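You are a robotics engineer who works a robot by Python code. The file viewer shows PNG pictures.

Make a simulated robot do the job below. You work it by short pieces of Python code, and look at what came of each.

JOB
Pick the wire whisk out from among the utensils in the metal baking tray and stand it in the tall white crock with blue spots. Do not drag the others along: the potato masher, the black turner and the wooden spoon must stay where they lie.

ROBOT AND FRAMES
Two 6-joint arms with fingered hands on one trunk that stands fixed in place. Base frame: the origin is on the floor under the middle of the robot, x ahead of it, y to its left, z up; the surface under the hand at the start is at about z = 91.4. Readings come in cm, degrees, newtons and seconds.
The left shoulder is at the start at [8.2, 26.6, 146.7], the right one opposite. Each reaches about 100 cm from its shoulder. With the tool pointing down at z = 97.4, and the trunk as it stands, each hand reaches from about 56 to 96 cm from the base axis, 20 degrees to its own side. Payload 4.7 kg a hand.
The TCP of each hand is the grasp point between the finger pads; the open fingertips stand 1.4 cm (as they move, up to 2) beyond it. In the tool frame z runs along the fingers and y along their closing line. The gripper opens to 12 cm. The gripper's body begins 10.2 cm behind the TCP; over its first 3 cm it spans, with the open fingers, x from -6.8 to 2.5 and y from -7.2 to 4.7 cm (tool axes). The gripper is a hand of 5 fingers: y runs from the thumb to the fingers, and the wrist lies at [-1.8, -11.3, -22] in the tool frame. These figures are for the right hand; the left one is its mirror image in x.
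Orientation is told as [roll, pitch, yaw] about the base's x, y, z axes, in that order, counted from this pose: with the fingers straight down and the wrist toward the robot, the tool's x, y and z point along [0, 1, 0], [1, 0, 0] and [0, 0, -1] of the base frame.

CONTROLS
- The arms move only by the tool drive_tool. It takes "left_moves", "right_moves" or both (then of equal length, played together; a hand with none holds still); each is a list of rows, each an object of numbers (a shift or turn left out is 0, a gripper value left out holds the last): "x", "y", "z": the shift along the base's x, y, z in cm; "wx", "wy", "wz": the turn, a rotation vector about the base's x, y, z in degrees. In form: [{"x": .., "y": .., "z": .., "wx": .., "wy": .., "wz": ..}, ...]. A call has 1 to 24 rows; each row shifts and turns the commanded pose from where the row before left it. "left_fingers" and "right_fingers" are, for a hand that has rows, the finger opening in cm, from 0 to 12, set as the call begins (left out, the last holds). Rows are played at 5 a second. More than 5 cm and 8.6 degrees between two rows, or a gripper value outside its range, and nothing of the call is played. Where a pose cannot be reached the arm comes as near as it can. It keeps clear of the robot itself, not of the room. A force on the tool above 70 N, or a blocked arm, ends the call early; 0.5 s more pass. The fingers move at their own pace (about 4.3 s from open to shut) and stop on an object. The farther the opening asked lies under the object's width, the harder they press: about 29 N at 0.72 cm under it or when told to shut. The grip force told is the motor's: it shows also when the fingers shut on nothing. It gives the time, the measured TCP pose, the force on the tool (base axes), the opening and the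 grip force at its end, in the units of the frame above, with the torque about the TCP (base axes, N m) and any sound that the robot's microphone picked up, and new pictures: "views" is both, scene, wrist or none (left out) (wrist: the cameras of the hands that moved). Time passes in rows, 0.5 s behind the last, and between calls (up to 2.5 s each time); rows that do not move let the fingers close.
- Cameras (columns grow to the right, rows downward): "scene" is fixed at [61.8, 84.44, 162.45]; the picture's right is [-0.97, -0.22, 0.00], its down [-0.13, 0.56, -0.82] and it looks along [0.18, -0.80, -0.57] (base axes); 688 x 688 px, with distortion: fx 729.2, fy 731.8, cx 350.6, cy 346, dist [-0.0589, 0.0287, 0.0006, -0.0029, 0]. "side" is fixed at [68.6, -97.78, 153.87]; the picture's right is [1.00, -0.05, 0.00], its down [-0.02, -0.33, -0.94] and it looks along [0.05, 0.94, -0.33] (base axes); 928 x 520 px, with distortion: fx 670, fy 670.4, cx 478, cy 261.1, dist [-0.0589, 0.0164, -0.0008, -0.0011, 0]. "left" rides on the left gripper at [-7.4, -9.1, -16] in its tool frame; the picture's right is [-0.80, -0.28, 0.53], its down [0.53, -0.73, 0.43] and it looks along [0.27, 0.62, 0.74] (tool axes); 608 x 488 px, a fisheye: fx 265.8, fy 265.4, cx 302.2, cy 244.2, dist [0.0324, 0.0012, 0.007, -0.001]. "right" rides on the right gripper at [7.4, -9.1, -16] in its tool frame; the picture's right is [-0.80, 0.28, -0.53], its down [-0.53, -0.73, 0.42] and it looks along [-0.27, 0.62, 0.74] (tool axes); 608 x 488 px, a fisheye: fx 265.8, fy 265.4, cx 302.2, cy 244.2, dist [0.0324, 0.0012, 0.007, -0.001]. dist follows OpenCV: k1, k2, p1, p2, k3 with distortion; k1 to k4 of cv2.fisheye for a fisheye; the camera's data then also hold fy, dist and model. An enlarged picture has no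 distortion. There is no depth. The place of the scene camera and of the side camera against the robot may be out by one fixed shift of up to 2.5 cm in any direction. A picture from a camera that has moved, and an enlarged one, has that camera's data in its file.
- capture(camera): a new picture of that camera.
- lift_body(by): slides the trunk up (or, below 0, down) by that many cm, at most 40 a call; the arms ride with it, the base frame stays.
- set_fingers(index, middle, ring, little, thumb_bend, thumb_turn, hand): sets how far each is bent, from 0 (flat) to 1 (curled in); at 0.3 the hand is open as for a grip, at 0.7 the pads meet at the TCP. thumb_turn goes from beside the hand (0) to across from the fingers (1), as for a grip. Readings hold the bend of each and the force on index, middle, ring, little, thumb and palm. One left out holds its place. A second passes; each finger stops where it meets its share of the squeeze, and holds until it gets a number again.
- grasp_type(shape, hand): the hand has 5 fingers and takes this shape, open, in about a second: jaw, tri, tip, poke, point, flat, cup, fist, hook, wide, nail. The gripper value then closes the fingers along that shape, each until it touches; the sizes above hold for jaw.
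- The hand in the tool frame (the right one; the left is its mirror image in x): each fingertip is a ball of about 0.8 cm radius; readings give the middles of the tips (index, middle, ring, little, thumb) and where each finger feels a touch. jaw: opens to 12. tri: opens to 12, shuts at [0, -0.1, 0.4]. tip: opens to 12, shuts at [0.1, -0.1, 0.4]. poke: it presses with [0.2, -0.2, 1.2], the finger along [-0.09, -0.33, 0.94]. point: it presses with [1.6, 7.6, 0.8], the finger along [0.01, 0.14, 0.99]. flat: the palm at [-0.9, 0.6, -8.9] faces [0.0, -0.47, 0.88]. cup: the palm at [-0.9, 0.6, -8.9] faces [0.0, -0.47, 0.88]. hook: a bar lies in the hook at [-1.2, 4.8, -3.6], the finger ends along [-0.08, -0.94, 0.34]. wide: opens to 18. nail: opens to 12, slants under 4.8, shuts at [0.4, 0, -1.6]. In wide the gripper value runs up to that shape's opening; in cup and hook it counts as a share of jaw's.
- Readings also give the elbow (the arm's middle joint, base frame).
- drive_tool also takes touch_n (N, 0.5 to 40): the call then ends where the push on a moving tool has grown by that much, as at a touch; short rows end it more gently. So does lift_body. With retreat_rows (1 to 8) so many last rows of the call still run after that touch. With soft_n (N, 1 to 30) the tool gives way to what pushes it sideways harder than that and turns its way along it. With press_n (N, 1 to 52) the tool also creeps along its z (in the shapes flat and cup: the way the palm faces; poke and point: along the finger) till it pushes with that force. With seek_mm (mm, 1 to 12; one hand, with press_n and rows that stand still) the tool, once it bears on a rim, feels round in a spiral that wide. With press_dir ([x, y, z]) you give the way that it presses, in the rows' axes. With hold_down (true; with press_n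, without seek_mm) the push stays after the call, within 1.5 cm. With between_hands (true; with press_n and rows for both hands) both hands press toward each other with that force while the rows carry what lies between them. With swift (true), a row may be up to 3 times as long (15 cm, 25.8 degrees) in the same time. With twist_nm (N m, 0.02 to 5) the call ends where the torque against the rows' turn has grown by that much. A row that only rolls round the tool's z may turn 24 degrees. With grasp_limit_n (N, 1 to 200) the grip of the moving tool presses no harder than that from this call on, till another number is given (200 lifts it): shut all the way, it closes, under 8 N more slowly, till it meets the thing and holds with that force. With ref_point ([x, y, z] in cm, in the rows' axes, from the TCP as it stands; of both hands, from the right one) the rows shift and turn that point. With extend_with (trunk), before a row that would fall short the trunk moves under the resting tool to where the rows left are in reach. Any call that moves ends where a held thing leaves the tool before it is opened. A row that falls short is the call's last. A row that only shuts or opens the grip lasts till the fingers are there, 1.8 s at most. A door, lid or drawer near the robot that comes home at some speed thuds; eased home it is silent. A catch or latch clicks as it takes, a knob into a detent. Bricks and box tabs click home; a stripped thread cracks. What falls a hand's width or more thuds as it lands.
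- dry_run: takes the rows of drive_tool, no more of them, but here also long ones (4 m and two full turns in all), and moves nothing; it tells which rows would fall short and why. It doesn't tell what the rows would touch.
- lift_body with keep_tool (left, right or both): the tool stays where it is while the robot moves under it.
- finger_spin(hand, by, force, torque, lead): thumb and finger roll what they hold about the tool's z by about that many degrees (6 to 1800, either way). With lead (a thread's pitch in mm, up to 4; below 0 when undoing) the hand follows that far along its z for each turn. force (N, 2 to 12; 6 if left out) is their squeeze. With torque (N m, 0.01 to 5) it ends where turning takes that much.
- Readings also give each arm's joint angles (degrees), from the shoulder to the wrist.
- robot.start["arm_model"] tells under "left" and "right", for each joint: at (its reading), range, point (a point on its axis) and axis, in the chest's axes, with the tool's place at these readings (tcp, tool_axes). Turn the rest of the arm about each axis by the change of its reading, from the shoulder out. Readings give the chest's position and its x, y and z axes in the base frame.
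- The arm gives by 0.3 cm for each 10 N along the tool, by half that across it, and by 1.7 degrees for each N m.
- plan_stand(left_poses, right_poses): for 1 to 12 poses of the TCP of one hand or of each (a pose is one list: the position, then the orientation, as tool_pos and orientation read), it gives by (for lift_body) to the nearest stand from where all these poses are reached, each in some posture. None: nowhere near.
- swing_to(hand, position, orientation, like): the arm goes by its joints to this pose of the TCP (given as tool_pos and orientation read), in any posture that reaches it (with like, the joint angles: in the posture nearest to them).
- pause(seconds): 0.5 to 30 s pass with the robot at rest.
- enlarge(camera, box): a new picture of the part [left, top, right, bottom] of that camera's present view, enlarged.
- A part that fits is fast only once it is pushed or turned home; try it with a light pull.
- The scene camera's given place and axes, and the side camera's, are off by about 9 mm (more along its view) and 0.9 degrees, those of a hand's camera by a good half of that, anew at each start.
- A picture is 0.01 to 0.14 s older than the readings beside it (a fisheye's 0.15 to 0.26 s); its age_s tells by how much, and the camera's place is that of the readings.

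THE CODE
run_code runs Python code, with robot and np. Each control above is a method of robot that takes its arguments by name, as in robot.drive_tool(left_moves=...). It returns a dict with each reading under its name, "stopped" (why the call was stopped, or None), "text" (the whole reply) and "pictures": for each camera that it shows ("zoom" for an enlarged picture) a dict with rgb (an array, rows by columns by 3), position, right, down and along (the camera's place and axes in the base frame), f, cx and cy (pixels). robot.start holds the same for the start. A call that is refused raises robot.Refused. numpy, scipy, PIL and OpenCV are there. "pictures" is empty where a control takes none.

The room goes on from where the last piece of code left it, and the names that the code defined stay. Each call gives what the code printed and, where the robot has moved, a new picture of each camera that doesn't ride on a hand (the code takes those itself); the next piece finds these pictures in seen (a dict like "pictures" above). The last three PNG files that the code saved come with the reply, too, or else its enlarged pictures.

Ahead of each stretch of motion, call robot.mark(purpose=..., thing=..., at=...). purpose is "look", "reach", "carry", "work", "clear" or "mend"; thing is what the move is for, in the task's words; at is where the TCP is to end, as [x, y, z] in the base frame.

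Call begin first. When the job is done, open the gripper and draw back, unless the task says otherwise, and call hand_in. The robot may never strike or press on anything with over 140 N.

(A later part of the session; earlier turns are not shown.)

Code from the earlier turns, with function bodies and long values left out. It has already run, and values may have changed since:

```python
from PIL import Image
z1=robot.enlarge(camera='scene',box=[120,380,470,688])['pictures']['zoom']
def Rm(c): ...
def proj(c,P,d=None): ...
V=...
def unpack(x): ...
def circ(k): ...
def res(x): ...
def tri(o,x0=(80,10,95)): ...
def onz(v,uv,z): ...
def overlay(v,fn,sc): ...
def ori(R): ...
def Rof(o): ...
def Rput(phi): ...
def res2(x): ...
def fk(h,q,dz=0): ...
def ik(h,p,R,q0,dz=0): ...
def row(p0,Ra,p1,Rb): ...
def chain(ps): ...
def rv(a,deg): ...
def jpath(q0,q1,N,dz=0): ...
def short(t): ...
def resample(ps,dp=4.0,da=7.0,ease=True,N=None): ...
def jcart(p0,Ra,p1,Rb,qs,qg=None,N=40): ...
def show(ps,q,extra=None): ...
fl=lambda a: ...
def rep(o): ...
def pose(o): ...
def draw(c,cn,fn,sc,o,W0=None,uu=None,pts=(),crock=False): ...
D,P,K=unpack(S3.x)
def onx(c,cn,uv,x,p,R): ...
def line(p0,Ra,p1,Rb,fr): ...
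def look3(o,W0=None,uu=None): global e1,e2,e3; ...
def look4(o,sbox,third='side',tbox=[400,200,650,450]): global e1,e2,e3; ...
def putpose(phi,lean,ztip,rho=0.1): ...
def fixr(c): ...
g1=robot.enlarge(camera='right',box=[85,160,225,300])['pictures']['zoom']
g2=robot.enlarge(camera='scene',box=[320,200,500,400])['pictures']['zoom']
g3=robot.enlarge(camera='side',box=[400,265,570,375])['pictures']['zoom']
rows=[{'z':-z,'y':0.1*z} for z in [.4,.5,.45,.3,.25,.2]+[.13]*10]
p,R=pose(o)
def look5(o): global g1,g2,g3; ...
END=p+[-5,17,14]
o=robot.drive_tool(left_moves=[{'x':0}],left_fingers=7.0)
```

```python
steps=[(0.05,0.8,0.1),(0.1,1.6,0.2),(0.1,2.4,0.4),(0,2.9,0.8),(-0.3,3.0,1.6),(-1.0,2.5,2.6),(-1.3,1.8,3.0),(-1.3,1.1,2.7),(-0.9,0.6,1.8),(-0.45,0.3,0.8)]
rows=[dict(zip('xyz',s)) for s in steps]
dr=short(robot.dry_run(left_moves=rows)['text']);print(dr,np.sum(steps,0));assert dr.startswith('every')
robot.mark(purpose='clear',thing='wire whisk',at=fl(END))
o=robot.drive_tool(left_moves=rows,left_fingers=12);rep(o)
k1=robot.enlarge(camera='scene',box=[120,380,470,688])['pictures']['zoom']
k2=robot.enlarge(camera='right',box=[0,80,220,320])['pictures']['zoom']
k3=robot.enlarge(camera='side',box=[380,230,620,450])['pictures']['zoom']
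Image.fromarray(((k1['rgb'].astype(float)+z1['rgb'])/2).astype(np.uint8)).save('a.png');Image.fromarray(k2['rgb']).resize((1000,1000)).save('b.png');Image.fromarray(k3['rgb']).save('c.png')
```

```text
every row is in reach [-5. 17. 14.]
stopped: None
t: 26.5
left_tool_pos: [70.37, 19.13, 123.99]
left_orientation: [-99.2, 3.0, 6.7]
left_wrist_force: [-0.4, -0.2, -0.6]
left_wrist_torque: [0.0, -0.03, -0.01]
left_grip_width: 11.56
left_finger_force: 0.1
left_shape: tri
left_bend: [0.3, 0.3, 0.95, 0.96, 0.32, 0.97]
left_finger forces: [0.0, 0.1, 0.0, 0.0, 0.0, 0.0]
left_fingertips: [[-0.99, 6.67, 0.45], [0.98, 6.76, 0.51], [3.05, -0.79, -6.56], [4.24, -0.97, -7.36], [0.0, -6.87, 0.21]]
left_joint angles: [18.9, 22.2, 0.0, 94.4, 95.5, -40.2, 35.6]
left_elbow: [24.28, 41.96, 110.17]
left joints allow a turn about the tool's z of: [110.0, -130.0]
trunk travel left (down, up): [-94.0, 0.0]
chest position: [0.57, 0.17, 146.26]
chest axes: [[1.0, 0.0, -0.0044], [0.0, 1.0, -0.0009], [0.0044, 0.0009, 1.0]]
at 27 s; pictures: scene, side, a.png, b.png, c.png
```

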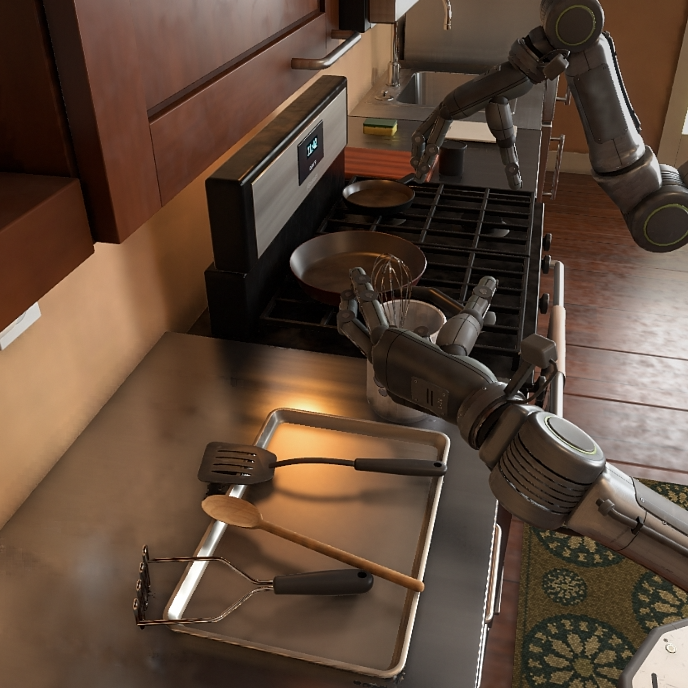

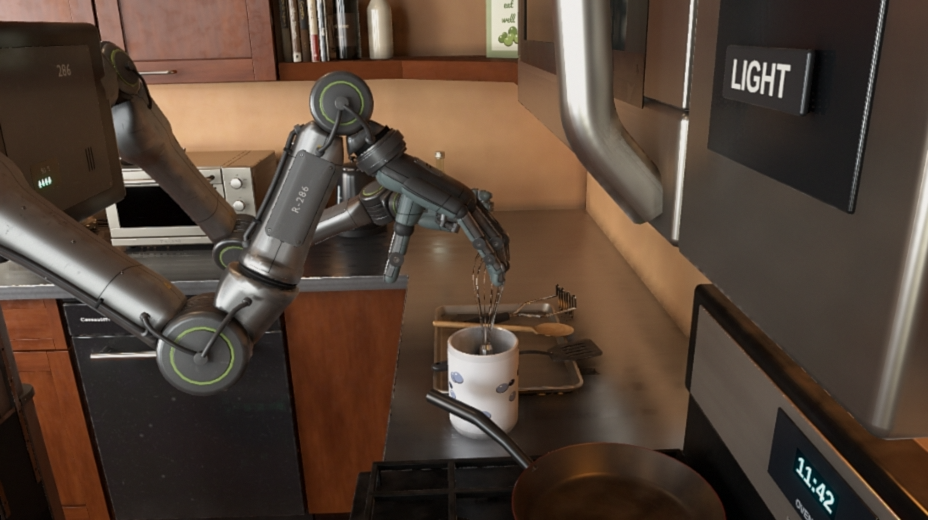

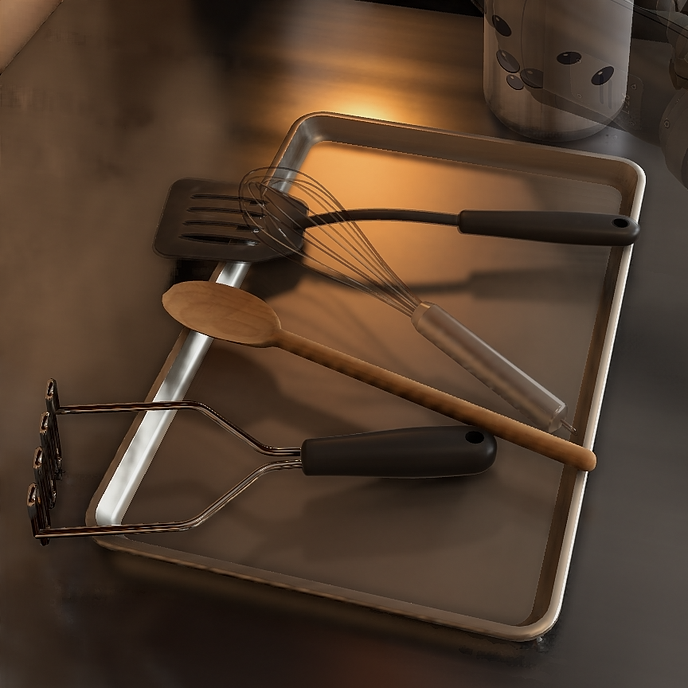

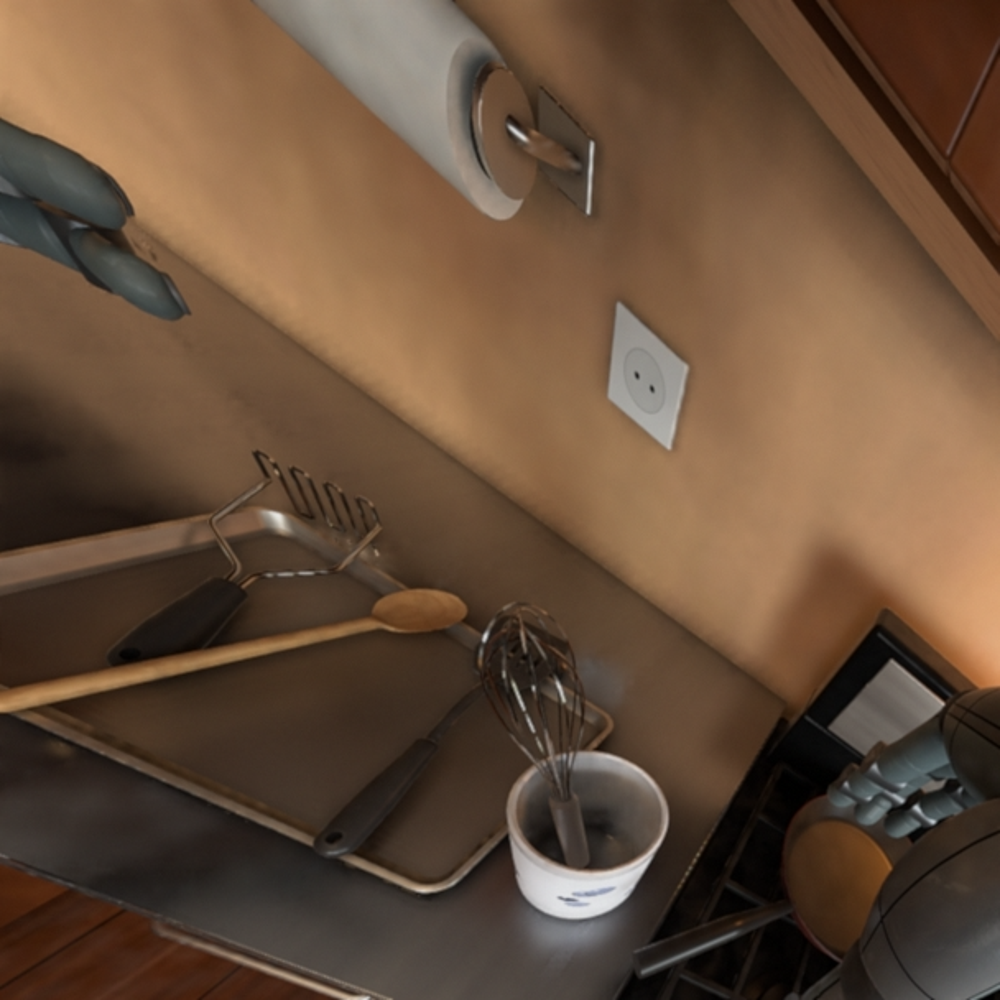

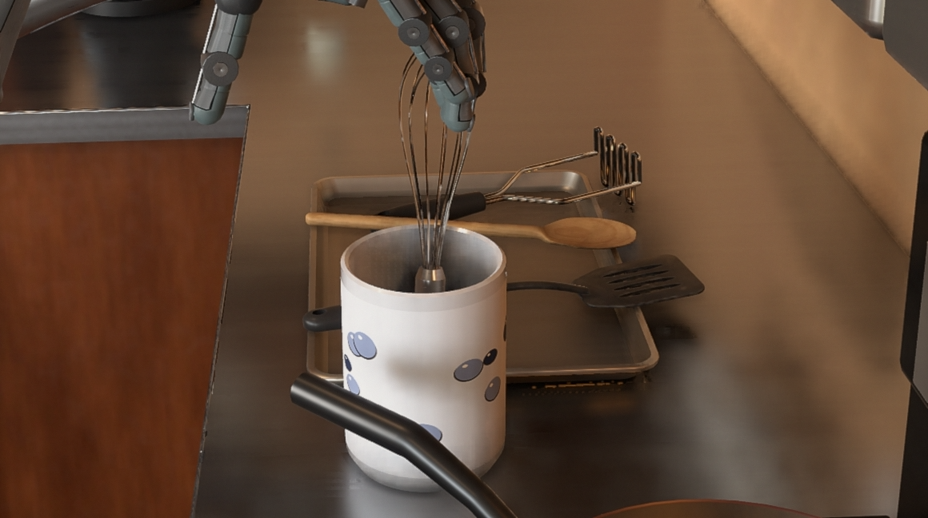

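Request:
hand_in()

```text
Handed in.
```

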